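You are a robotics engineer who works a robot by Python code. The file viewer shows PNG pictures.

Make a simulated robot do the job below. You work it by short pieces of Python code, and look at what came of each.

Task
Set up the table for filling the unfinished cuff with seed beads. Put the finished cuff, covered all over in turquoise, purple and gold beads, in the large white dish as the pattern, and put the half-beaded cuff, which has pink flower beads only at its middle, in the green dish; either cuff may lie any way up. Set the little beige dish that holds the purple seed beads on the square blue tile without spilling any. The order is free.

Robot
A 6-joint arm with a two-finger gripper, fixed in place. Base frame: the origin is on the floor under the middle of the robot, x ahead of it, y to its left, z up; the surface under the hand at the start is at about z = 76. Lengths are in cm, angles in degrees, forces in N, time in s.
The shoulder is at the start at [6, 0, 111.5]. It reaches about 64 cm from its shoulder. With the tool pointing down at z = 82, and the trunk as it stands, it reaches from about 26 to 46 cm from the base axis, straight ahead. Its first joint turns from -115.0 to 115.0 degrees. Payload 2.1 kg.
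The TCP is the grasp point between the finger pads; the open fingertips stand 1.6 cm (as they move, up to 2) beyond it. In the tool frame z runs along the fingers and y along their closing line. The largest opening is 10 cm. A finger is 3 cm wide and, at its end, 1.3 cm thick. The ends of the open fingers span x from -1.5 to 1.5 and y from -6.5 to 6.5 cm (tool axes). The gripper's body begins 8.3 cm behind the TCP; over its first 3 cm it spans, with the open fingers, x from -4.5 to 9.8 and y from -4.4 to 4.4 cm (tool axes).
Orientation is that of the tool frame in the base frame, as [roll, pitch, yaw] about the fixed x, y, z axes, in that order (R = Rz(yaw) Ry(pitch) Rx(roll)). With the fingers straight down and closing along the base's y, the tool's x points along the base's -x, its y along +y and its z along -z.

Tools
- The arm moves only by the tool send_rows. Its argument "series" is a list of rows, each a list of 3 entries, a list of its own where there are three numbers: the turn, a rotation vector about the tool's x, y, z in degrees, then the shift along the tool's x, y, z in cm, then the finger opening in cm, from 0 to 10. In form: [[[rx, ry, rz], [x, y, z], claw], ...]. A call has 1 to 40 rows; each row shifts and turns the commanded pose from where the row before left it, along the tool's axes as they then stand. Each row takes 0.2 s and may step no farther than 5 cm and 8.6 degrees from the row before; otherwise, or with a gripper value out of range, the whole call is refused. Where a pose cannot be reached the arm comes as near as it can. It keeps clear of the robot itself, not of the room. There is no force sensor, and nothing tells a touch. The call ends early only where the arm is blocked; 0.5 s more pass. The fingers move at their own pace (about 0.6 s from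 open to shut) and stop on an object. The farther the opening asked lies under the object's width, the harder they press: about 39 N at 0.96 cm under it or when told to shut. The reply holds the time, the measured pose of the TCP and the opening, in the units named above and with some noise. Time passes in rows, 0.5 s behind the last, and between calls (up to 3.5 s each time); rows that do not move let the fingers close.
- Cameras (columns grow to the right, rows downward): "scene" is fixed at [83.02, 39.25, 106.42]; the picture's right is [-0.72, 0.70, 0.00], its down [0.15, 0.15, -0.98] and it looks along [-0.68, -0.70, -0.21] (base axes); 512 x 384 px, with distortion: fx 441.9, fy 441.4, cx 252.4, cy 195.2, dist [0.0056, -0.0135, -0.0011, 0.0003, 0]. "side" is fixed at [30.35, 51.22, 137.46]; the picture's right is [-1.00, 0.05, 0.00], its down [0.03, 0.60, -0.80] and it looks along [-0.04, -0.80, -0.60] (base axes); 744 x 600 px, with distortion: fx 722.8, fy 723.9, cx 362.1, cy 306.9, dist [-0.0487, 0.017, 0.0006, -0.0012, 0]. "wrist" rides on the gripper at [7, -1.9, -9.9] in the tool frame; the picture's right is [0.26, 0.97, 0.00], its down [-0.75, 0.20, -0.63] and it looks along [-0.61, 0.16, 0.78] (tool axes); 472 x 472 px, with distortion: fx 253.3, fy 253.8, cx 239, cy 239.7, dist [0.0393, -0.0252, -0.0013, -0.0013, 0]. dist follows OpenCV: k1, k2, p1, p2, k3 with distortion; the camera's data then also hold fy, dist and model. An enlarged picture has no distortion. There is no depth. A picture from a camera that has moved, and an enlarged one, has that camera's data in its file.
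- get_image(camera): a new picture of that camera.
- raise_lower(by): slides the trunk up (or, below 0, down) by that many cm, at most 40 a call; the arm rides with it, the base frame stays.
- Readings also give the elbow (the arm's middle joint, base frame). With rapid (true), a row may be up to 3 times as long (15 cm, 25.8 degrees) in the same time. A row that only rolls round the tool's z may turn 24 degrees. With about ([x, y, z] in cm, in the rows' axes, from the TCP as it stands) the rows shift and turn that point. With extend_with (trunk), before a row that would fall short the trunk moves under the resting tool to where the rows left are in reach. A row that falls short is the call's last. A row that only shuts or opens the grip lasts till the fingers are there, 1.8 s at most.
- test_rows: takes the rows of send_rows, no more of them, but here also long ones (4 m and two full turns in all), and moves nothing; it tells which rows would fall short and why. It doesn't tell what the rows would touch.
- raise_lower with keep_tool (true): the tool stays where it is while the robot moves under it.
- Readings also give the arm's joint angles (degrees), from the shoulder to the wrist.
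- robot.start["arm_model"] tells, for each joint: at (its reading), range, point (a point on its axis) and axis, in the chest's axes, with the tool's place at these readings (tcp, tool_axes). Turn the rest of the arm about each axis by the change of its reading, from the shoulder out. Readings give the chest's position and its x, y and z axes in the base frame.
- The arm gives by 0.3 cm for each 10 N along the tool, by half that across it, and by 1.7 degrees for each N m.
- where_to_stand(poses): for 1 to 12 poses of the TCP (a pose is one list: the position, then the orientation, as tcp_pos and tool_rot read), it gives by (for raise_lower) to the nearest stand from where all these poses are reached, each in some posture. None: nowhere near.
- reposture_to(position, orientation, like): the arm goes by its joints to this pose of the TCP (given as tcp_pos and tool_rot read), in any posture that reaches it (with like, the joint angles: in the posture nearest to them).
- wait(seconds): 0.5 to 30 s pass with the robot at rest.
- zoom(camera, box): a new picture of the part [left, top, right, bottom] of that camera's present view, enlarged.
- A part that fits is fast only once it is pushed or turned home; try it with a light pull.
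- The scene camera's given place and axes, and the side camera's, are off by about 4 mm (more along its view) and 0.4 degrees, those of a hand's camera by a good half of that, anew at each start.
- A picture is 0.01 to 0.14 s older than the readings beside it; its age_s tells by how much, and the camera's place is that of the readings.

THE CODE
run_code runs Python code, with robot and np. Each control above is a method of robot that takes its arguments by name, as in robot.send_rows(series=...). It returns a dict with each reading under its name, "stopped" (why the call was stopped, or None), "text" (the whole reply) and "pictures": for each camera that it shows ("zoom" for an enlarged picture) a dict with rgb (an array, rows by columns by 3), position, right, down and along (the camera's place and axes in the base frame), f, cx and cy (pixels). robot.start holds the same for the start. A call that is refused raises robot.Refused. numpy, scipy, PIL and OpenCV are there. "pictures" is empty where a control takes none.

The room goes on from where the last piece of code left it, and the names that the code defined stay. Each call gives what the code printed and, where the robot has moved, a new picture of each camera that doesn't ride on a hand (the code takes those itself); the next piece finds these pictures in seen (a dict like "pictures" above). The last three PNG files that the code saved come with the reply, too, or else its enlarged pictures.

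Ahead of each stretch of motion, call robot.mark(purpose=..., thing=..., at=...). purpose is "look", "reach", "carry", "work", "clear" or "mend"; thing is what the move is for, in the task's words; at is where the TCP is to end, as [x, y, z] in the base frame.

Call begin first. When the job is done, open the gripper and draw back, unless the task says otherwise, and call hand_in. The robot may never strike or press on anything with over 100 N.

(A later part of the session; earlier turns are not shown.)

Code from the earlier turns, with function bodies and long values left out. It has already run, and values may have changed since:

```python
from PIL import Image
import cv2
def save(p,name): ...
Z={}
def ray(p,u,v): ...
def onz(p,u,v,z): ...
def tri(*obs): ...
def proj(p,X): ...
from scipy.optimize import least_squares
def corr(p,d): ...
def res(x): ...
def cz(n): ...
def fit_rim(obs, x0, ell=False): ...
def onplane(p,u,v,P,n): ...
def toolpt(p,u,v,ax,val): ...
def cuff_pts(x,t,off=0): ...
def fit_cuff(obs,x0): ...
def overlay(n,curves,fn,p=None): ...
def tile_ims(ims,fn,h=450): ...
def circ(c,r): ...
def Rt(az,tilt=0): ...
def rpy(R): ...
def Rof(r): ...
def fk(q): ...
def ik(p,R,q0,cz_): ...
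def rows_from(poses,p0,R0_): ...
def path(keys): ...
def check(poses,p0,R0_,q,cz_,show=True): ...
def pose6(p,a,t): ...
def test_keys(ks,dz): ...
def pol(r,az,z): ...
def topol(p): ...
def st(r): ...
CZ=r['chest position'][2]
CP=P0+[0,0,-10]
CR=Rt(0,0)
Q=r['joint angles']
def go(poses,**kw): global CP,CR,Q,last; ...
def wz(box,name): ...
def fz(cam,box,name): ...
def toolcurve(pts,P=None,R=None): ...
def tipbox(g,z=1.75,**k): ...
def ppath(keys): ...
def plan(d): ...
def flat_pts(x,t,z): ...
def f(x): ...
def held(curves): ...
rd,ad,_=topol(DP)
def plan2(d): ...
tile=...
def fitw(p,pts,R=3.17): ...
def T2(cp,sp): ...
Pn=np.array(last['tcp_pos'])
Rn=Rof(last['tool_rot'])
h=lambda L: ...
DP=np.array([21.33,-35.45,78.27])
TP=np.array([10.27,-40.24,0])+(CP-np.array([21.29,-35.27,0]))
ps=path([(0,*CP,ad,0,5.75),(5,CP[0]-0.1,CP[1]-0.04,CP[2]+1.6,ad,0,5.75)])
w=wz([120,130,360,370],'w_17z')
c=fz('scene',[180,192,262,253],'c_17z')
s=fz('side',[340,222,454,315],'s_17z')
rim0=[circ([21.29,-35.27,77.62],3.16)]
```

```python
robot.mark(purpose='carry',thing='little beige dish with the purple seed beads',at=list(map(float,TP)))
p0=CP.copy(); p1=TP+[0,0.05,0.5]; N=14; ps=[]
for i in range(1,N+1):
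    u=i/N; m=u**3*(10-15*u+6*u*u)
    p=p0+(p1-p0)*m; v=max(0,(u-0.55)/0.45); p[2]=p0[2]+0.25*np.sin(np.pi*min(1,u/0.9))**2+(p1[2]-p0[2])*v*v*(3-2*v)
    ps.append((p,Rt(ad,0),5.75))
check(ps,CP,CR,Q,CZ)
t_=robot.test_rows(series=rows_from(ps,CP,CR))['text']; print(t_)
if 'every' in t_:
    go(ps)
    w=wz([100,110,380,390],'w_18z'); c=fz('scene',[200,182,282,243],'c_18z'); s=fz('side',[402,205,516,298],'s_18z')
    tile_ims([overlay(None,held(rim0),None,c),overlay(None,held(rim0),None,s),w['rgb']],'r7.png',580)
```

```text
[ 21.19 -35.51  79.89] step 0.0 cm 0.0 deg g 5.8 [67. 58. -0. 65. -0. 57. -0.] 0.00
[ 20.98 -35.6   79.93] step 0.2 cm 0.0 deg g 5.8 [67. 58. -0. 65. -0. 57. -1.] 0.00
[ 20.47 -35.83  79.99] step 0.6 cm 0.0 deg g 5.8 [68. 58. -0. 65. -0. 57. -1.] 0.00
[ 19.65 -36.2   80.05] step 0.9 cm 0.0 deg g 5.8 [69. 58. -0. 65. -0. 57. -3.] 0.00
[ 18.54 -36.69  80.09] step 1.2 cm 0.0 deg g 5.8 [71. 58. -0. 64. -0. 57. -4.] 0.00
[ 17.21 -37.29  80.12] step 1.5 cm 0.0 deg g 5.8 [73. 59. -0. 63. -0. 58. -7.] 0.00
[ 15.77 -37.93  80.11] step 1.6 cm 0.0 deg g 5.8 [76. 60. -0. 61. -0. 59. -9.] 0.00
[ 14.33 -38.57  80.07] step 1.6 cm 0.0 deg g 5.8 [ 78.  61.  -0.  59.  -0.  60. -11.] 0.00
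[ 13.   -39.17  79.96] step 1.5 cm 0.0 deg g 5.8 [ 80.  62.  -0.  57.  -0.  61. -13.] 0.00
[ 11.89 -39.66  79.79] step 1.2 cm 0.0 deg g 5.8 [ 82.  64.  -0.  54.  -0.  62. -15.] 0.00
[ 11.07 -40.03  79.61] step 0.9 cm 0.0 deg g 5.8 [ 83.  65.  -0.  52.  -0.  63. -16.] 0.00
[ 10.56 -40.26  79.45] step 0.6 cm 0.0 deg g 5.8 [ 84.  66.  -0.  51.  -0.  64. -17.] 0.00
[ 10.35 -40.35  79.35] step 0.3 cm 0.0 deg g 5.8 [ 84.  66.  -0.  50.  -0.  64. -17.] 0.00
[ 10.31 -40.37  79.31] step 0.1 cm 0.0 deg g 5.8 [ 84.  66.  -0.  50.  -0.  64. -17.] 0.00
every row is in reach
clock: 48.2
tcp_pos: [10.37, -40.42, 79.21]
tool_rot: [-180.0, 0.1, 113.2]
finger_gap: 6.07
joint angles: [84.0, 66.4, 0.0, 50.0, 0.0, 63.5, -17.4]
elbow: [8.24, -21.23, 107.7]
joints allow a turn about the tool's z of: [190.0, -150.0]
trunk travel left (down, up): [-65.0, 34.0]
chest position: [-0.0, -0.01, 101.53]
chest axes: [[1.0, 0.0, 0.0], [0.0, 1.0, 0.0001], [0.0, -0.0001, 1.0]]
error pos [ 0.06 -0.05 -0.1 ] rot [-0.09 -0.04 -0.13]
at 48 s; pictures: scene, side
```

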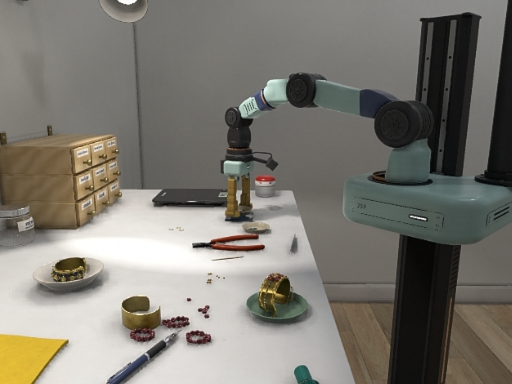

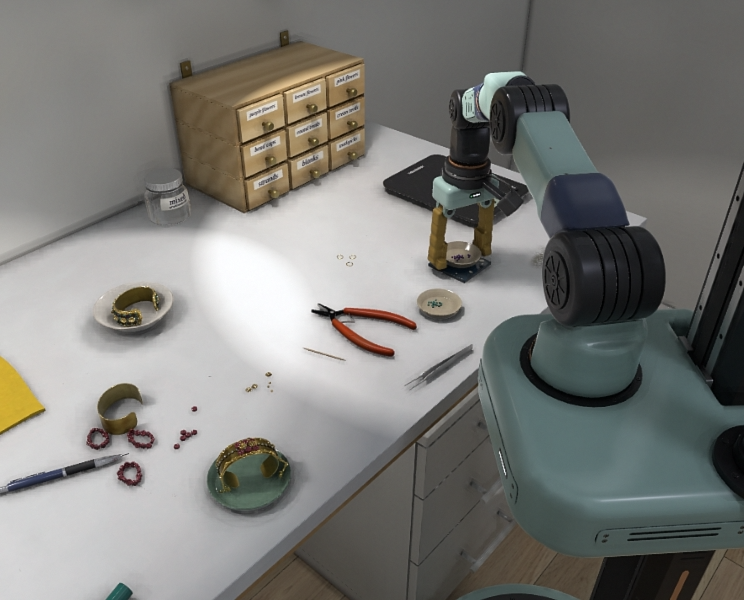

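View /workdir/runs/start0/r7.png

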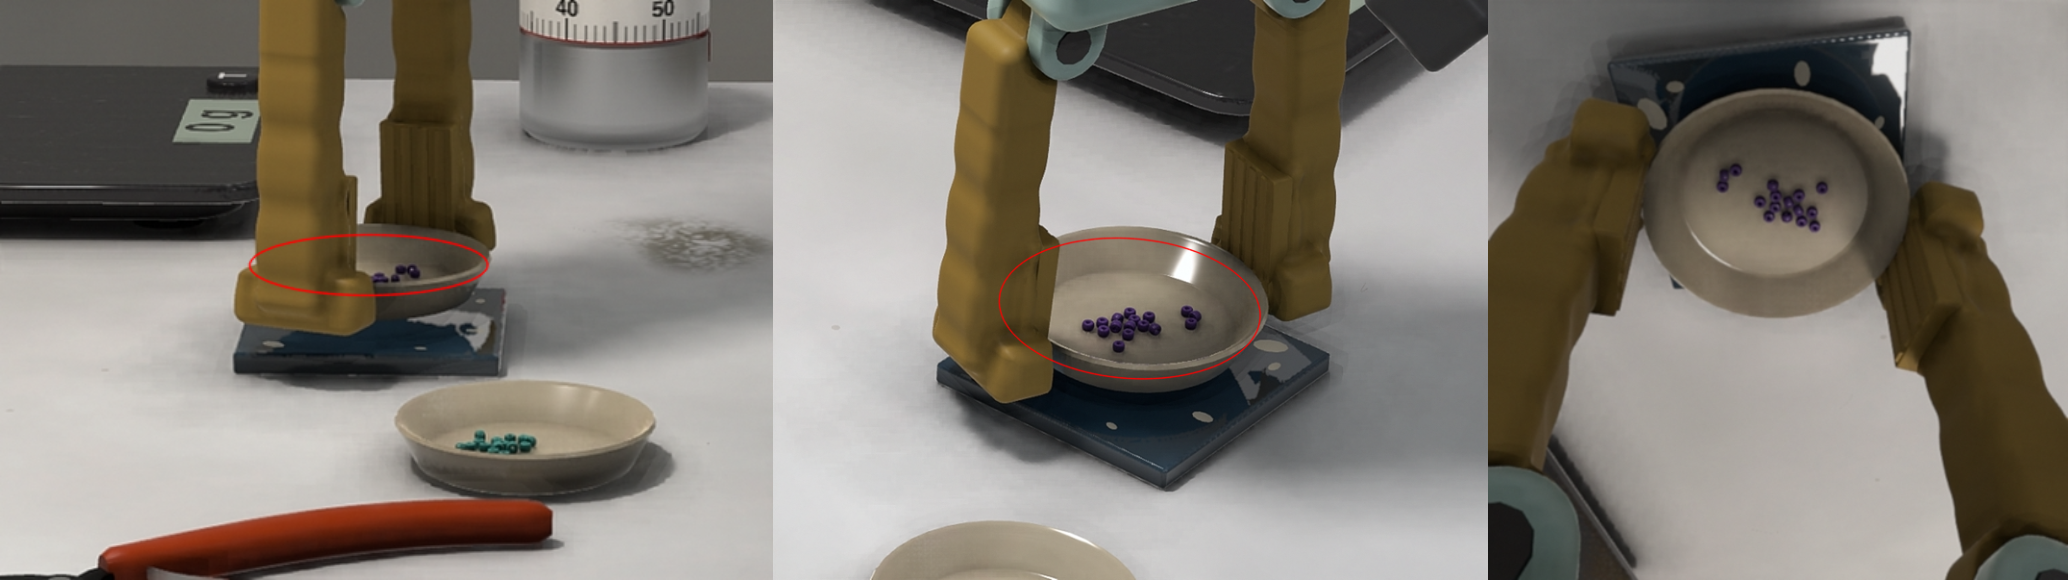

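```python
ks=603/580; kc=384/580
S_=lambda L:[((u-773+.5)*ks-.5,(v+.5)*ks-.5) for u,v in L]; C_=lambda L:[((u+.5)*kc-.5,(v+.5)*kc-.5) for u,v in L]
ob=[(s,S_([(1269,308),(1130,227),(1200,241),(1070,232),(1250,274)])),(c,C_([(490,256),(380,225),(440,229),(470,238)]))]
so=least_squares(lambda x:[np.linalg.norm(onz(p,u,v,x[2])[:2]-x[:2])-3.16 for p,L in ob for u,v in L],[10.3,-40.2,78.8]); print(so.x,so.fun)
print('pad',tri((c,*C_([(380,123)])[0]),(s,*S_([(1224,147)])[0])),tri((c,*C_([(452,126)])[0]),(s,*S_([(1267,183)])[0])))
print('held est',held([np.array([[21.29,-35.27,77.62]])]))
tile_ims([overlay(None,[circ(so.x,3.16)]+tile,None,p) for p in (c,s)],'r8.png',600)
```

```text
[ 10.39 -40.25  78.93] [ 0.08  0.03 -0.01  0.07 -0.07  0.04 -0.06  0.07 -0.03]
pad (array([  8.08, -42.38,  81.78]), [0.0, 0.0]) (array([  7.44, -40.25,  81.97]), [0.03, 0.03])
held est [array([[ 10.53, -40.17,  78.68]])]
at 48 s; pictures: r8.png
```

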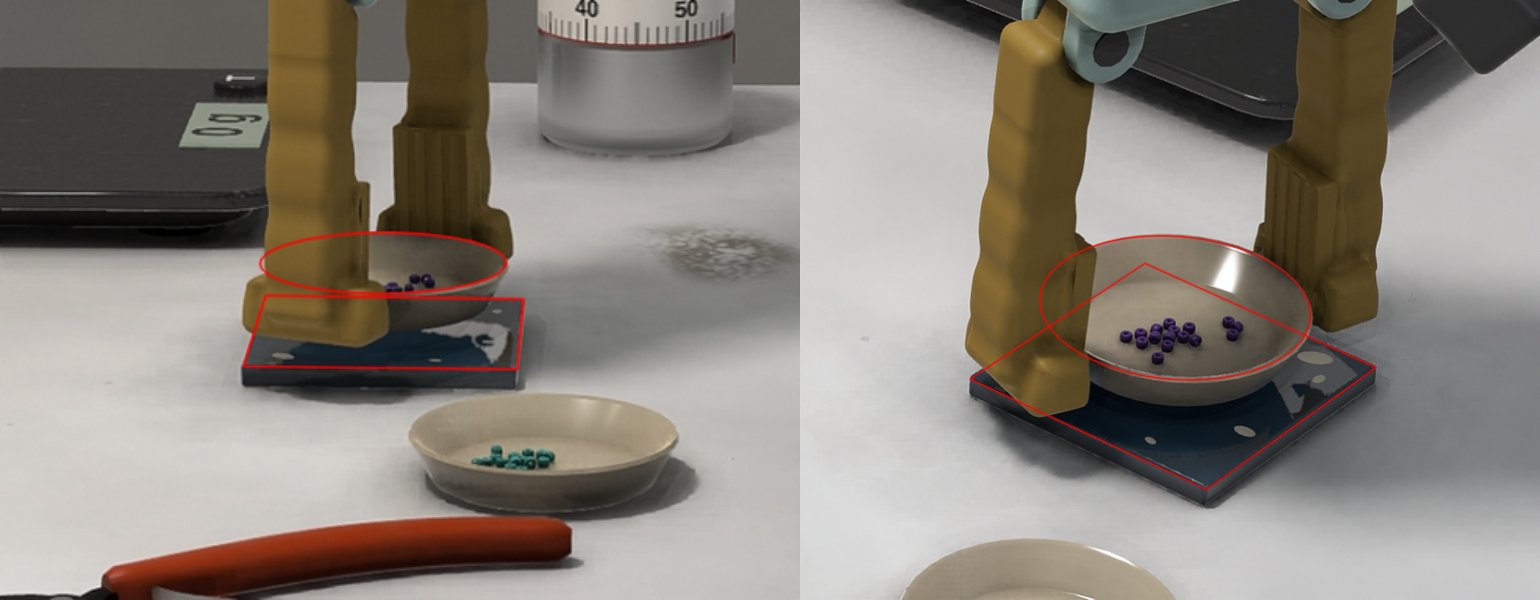

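View /workdir/runs/start0/r8.png

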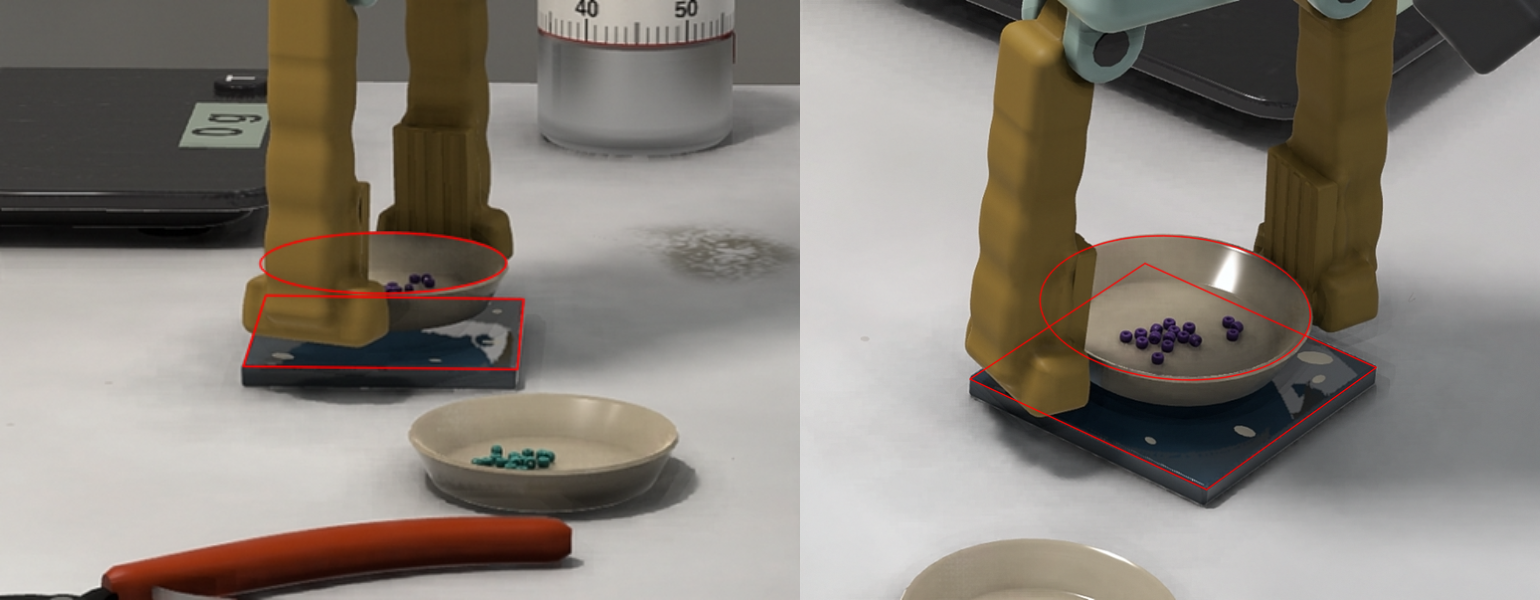

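```python
TP=CP+[-0.1,0,-0.78]
robot.mark(purpose='carry',thing='little beige dish with the purple seed beads',at=list(map(float,TP)))
go(path([(0,*CP,ad,0,5.75),(5,*TP,ad,0,5.75)]))
w=wz([100,110,380,390],'w_19z'); c=fz('scene',[200,182,282,243],'c_19z'); s=fz('side',[402,205,516,298],'s_19z')
tile_ims([overlay(None,[circ([10.29,-40.25,78.17],3.16)]+tile,None,p) for p in (c,s)]+[w['rgb']],'r9.png',560)
```

```text
clock: 49.4
tcp_pos: [10.1, -40.32, 78.62]
tool_rot: [-179.9, 0.2, 113.2]
finger_gap: 6.07
joint angles: [84.2, 67.3, 0.0, 50.1, 0.0, 62.4, -17.6]
elbow: [8.07, -21.19, 107.37]
joints allow a turn about the tool's z of: [190.0, -150.0]
trunk travel left (down, up): [-65.0, 34.0]
chest position: [-0.0, 0.05, 101.54]
chest axes: [[1.0, 0.0, 0.0], [0.0, 1.0, -0.0006], [0.0, 0.0006, 1.0]]
error pos [-0.11  0.05  0.09] rot [-0.22  0.01 -0.13]
at 49 s; pictures: scene, side, r9.png
```

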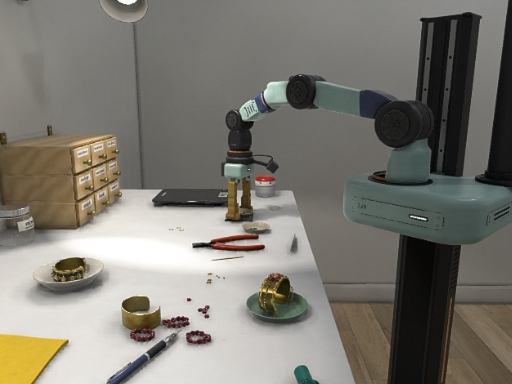

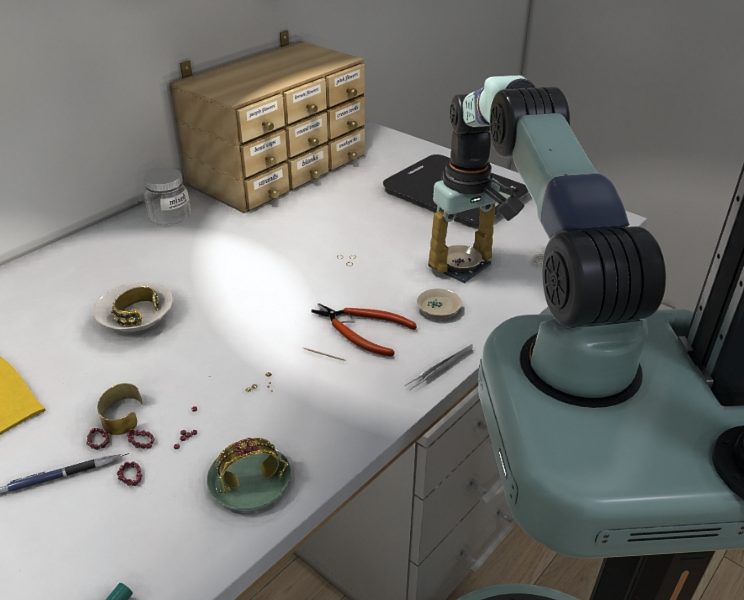

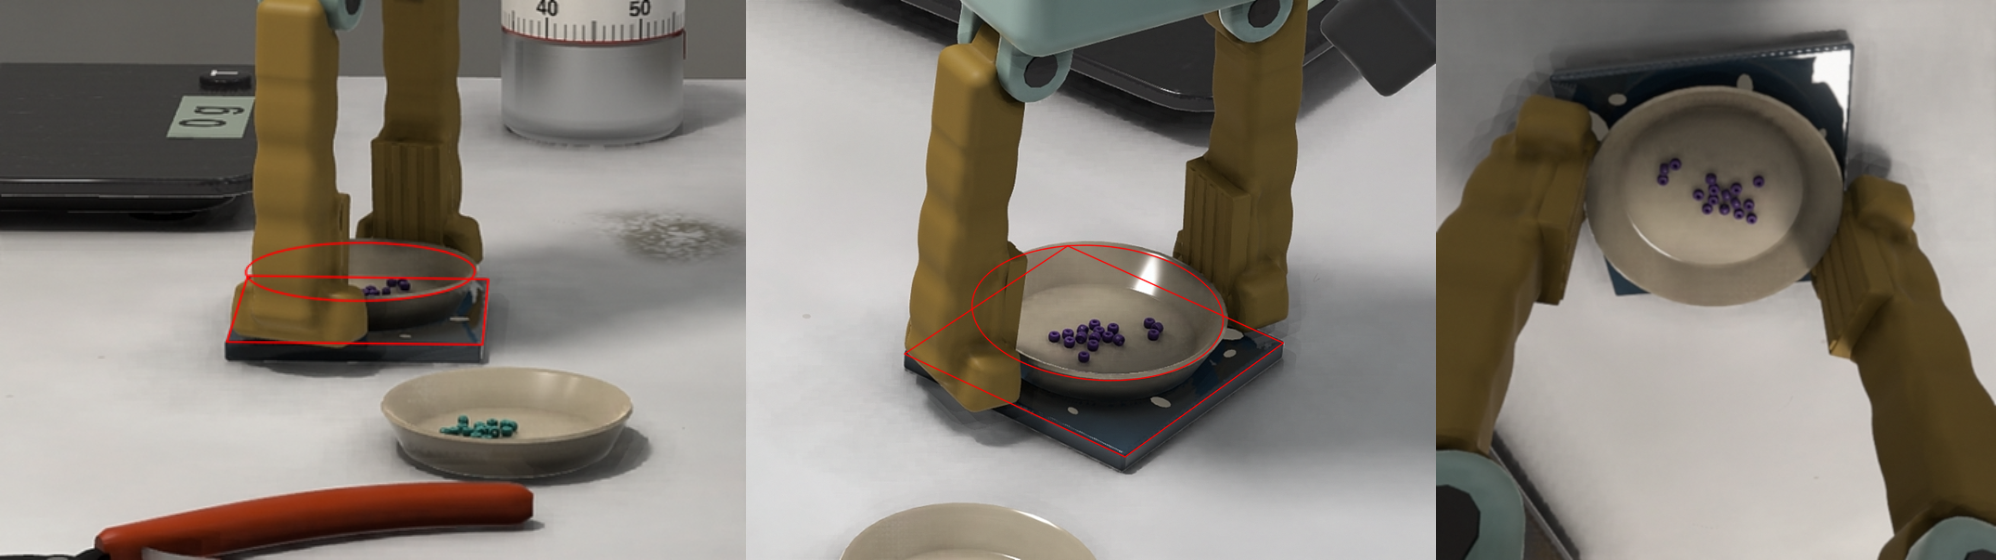

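View /workdir/runs/start0/r9.png

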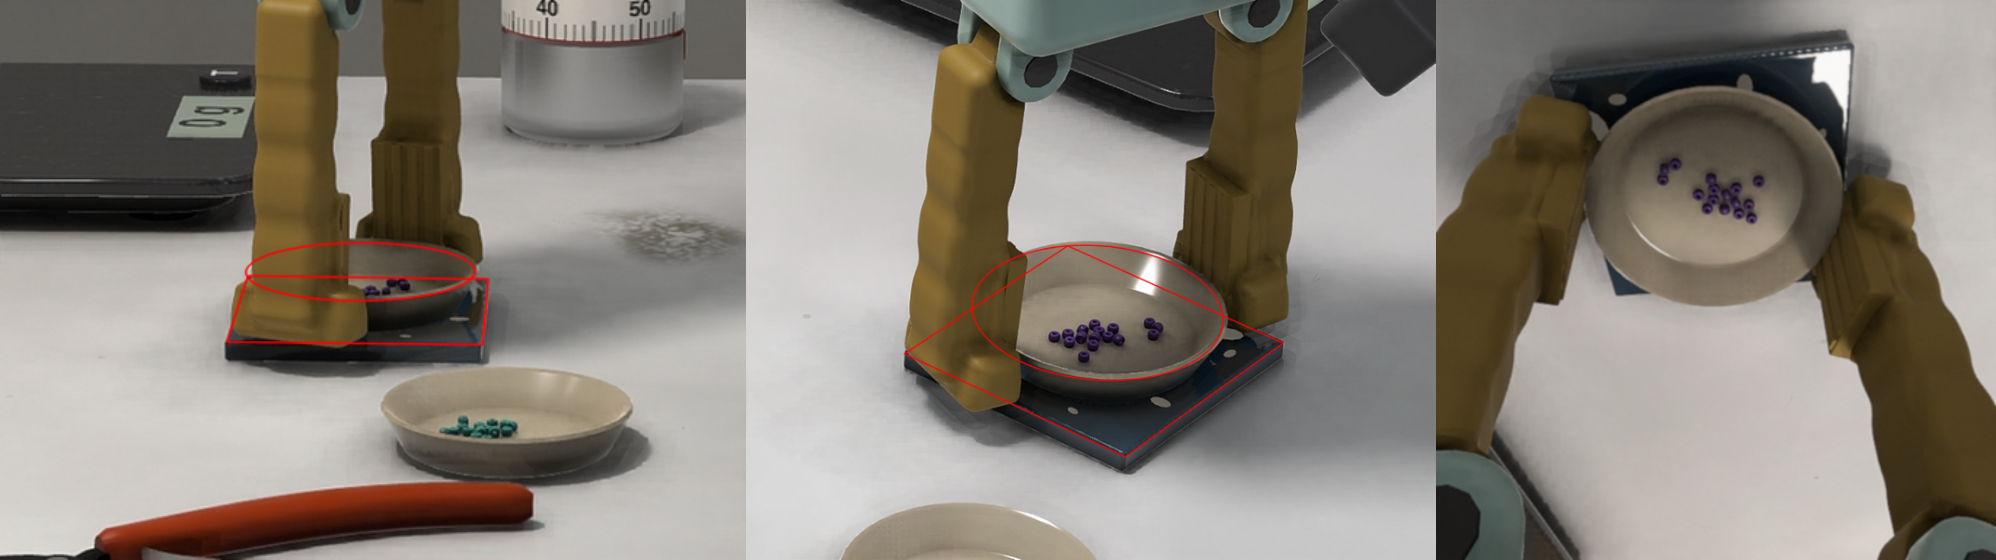

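```python
r0,a0,z0=topol(CP)
ps=[(CP,CR,6.6),(CP,CR,7.8)]+ppath([(0,r0,a0,z0,ad-a0,0,7.8),(3,r0-0.1,a0,82.0,ad-a0,0,7.8),(8,36.5,a0,92,ad-a0,0,10)])
t_=robot.test_rows(series=rows_from(ps,CP,CR))['text']; print(t_)
if 'every' in t_:
    robot.mark(purpose='clear',thing='little beige dish with the purple seed beads',at=list(map(float,ps[-1][0])))
    go(ps)
    a=fz('side',[400,230,510,325],'s_e1'); b=fz('side',[80,265,190,350],'s_e2'); d=fz('side',[195,425,305,525],'s_e3')
    tile_ims([a['rgb'],b['rgb'],d['rgb']],'end1.png',520)
    a=fz('scene',[200,190,282,250],'c_e1'); b=fz('scene',[25,240,115,305],'c_e2'); d=fz('scene',[237,265,320,330],'c_e3')
    tile_ims([a['rgb'],b['rgb'],d['rgb']],'end2.png',480)
    Z['w_e']=robot.get_image(camera='wrist')['pictures']['wrist']; save(Z['w_e'],'end3.png')
```

```text
every row is in reach
clock: 52.4
tcp_pos: [9.53, -36.35, 92.02]
tool_rot: [179.9, 0.1, 113.2]
finger_gap: 9.95
joint angles: [84.5, 39.8, 0.0, 65.4, 0.1, 74.8, -17.9]
elbow: [7.7, -16.58, 116.53]
joints allow a turn about the tool's z of: [190.0, -150.0]
trunk travel left (down, up): [-65.0, 34.0]
chest position: [-0.0, -0.0, 101.53]
chest axes: [[1.0, 0.0, 0.0], [0.0, 1.0, 0.0], [0.0, 0.0, 1.0]]
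error pos [-0.26 -0.05  0.02] rot [-0.05 -0.13 -0.13]
at 52 s; pictures: scene, side, end1.png, end2.png, end3.png
```

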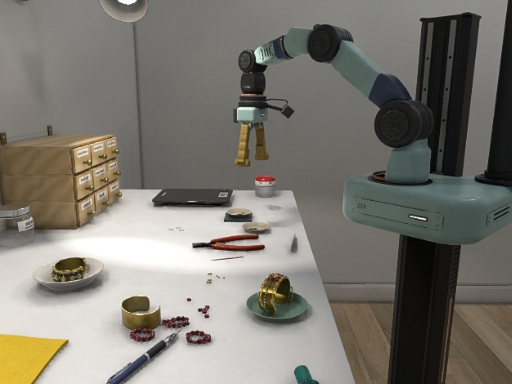

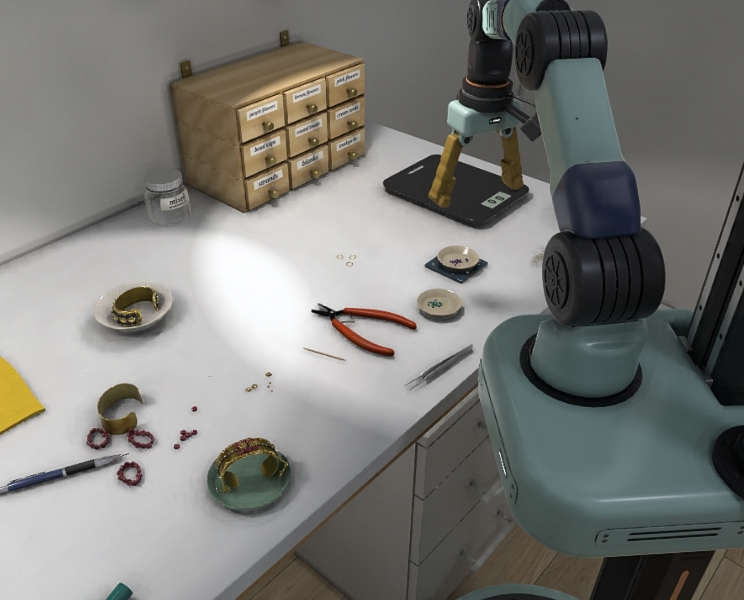

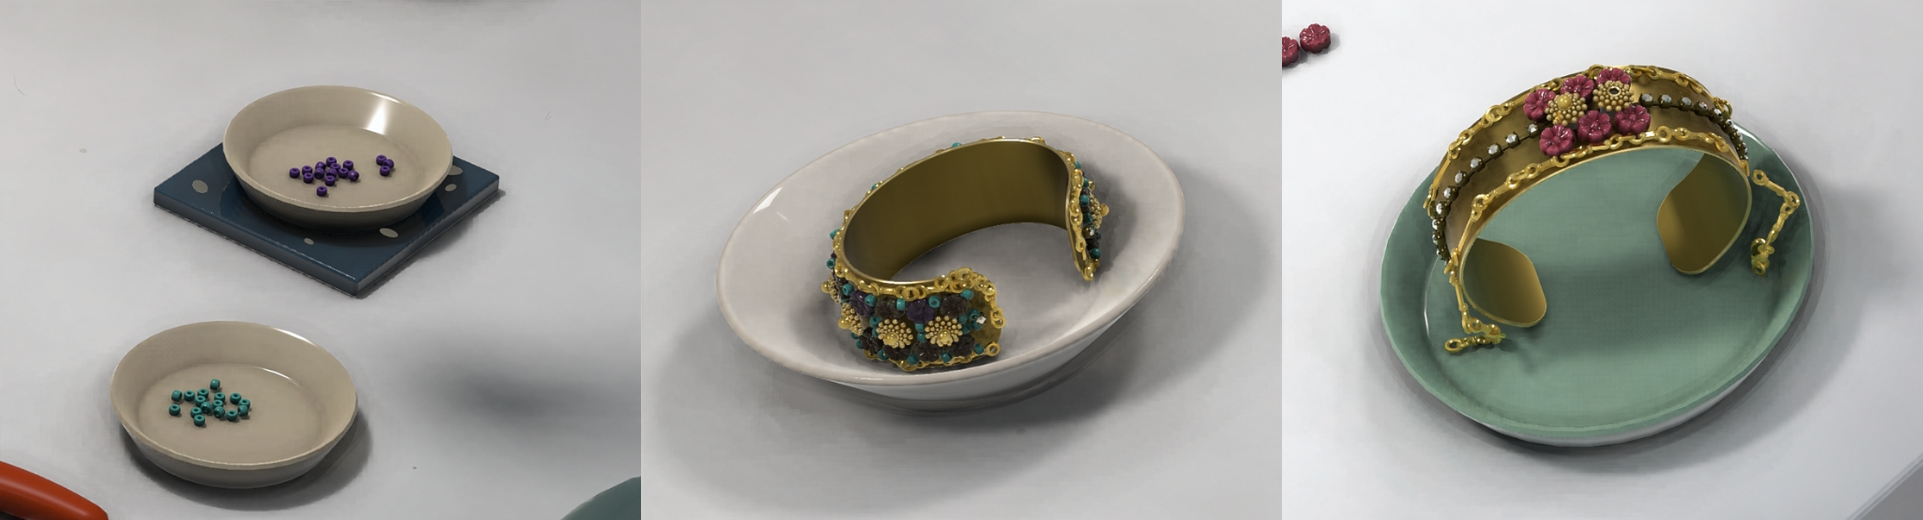

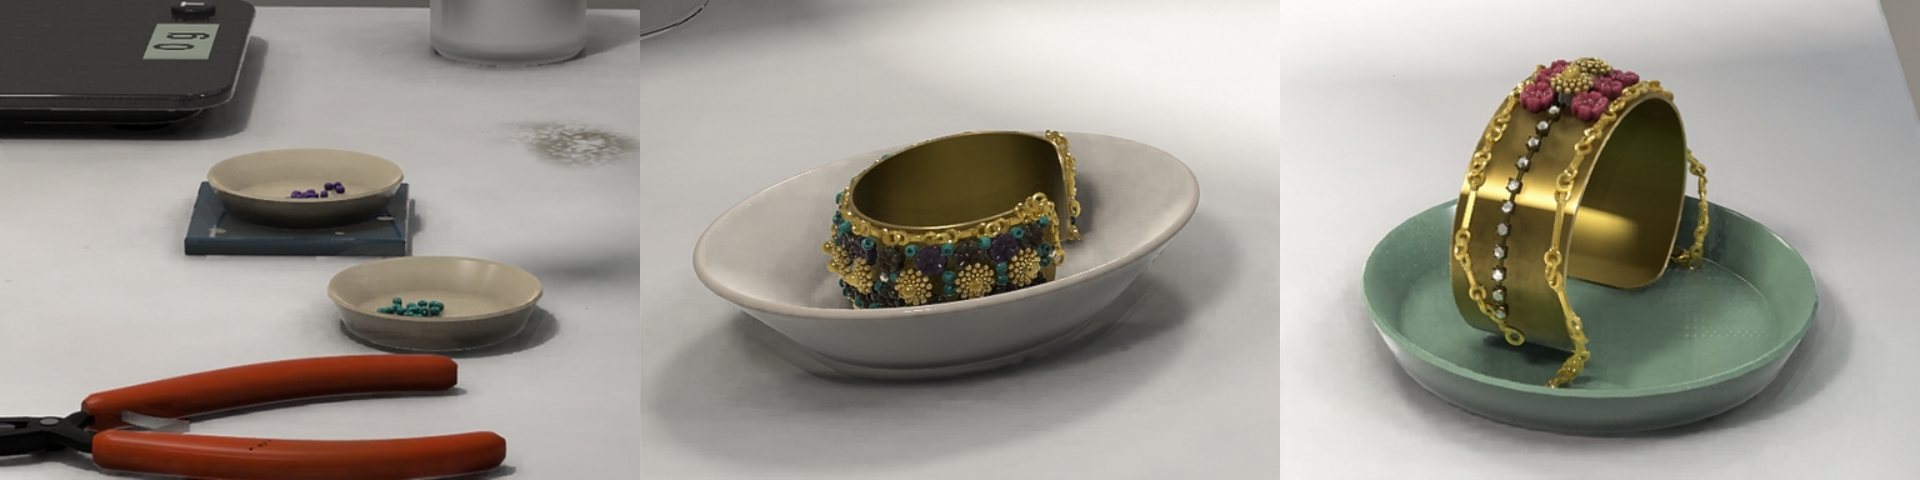

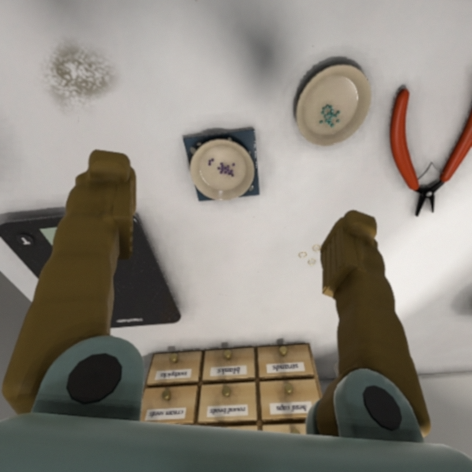

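```python
a=cz('s_e1'); k=603/520
print('tile corners now',[onz(a,u*k,v*k,77.07) for u,v in [(154,194),(357,285),(499,174)]])
w=wz([175,120,270,215],'w_e2'); save(w,'end4.png')
n=robot.get_image(camera='side')['pictures']['side']['rgb']; o=robot.start['pictures']['side']['rgb']
Image.fromarray(cv2.resize(((n.astype(int)+o)//2).astype(np.uint8)[150:,:560],None,fx=2,fy=2,interpolation=cv2.INTER_CUBIC)).save('end5.png')
```

```text
tile corners now [array([ 15.71, -39.82,  77.07]), array([ 10.82, -35.08,  77.07]), array([  5.95, -40.25,  77.07])]
at 52 s; pictures: end4.png, end5.png
```

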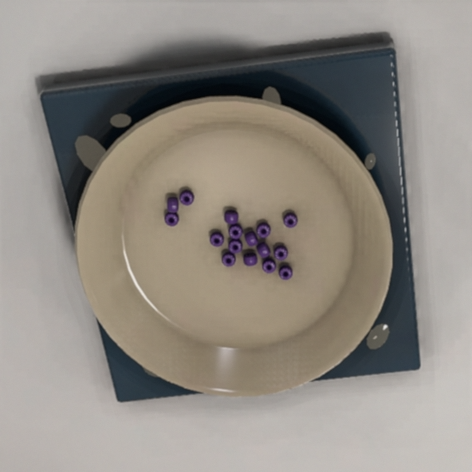

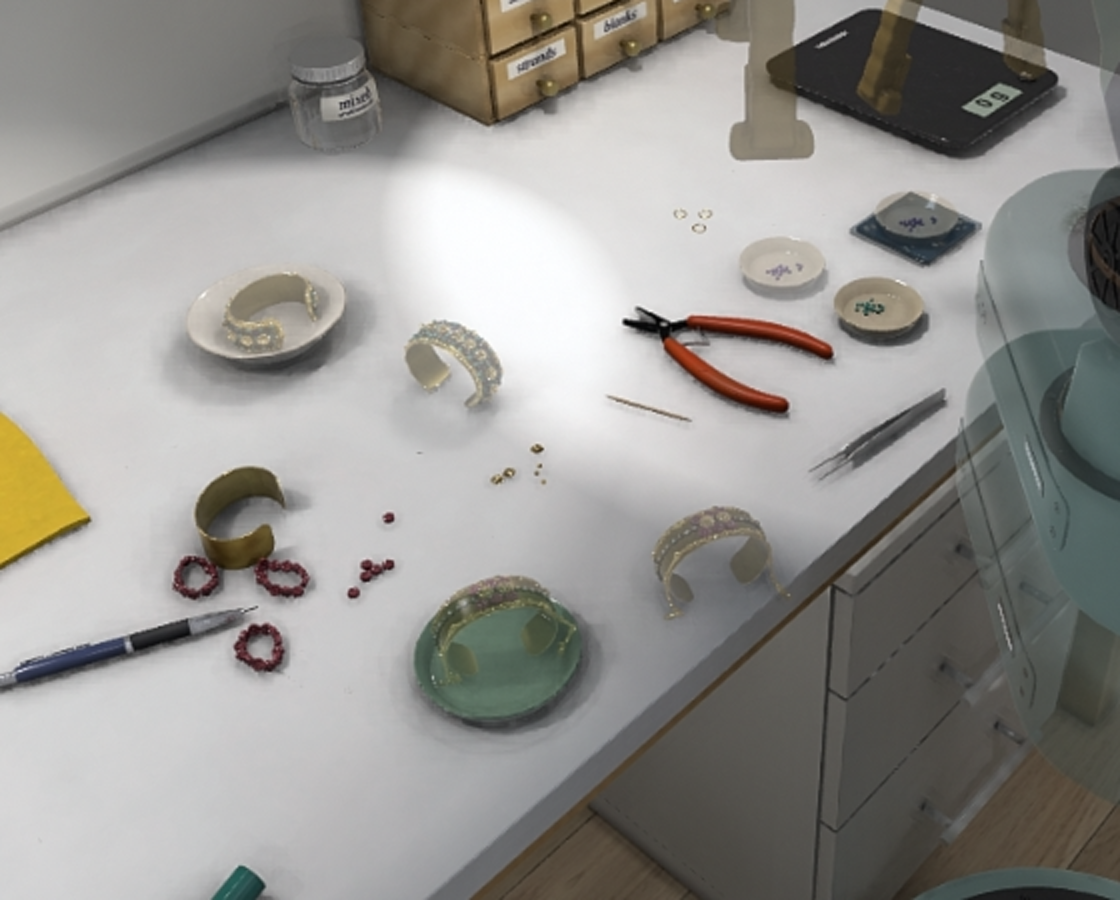

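Request:
hand_in()

```text
Handed in.
```

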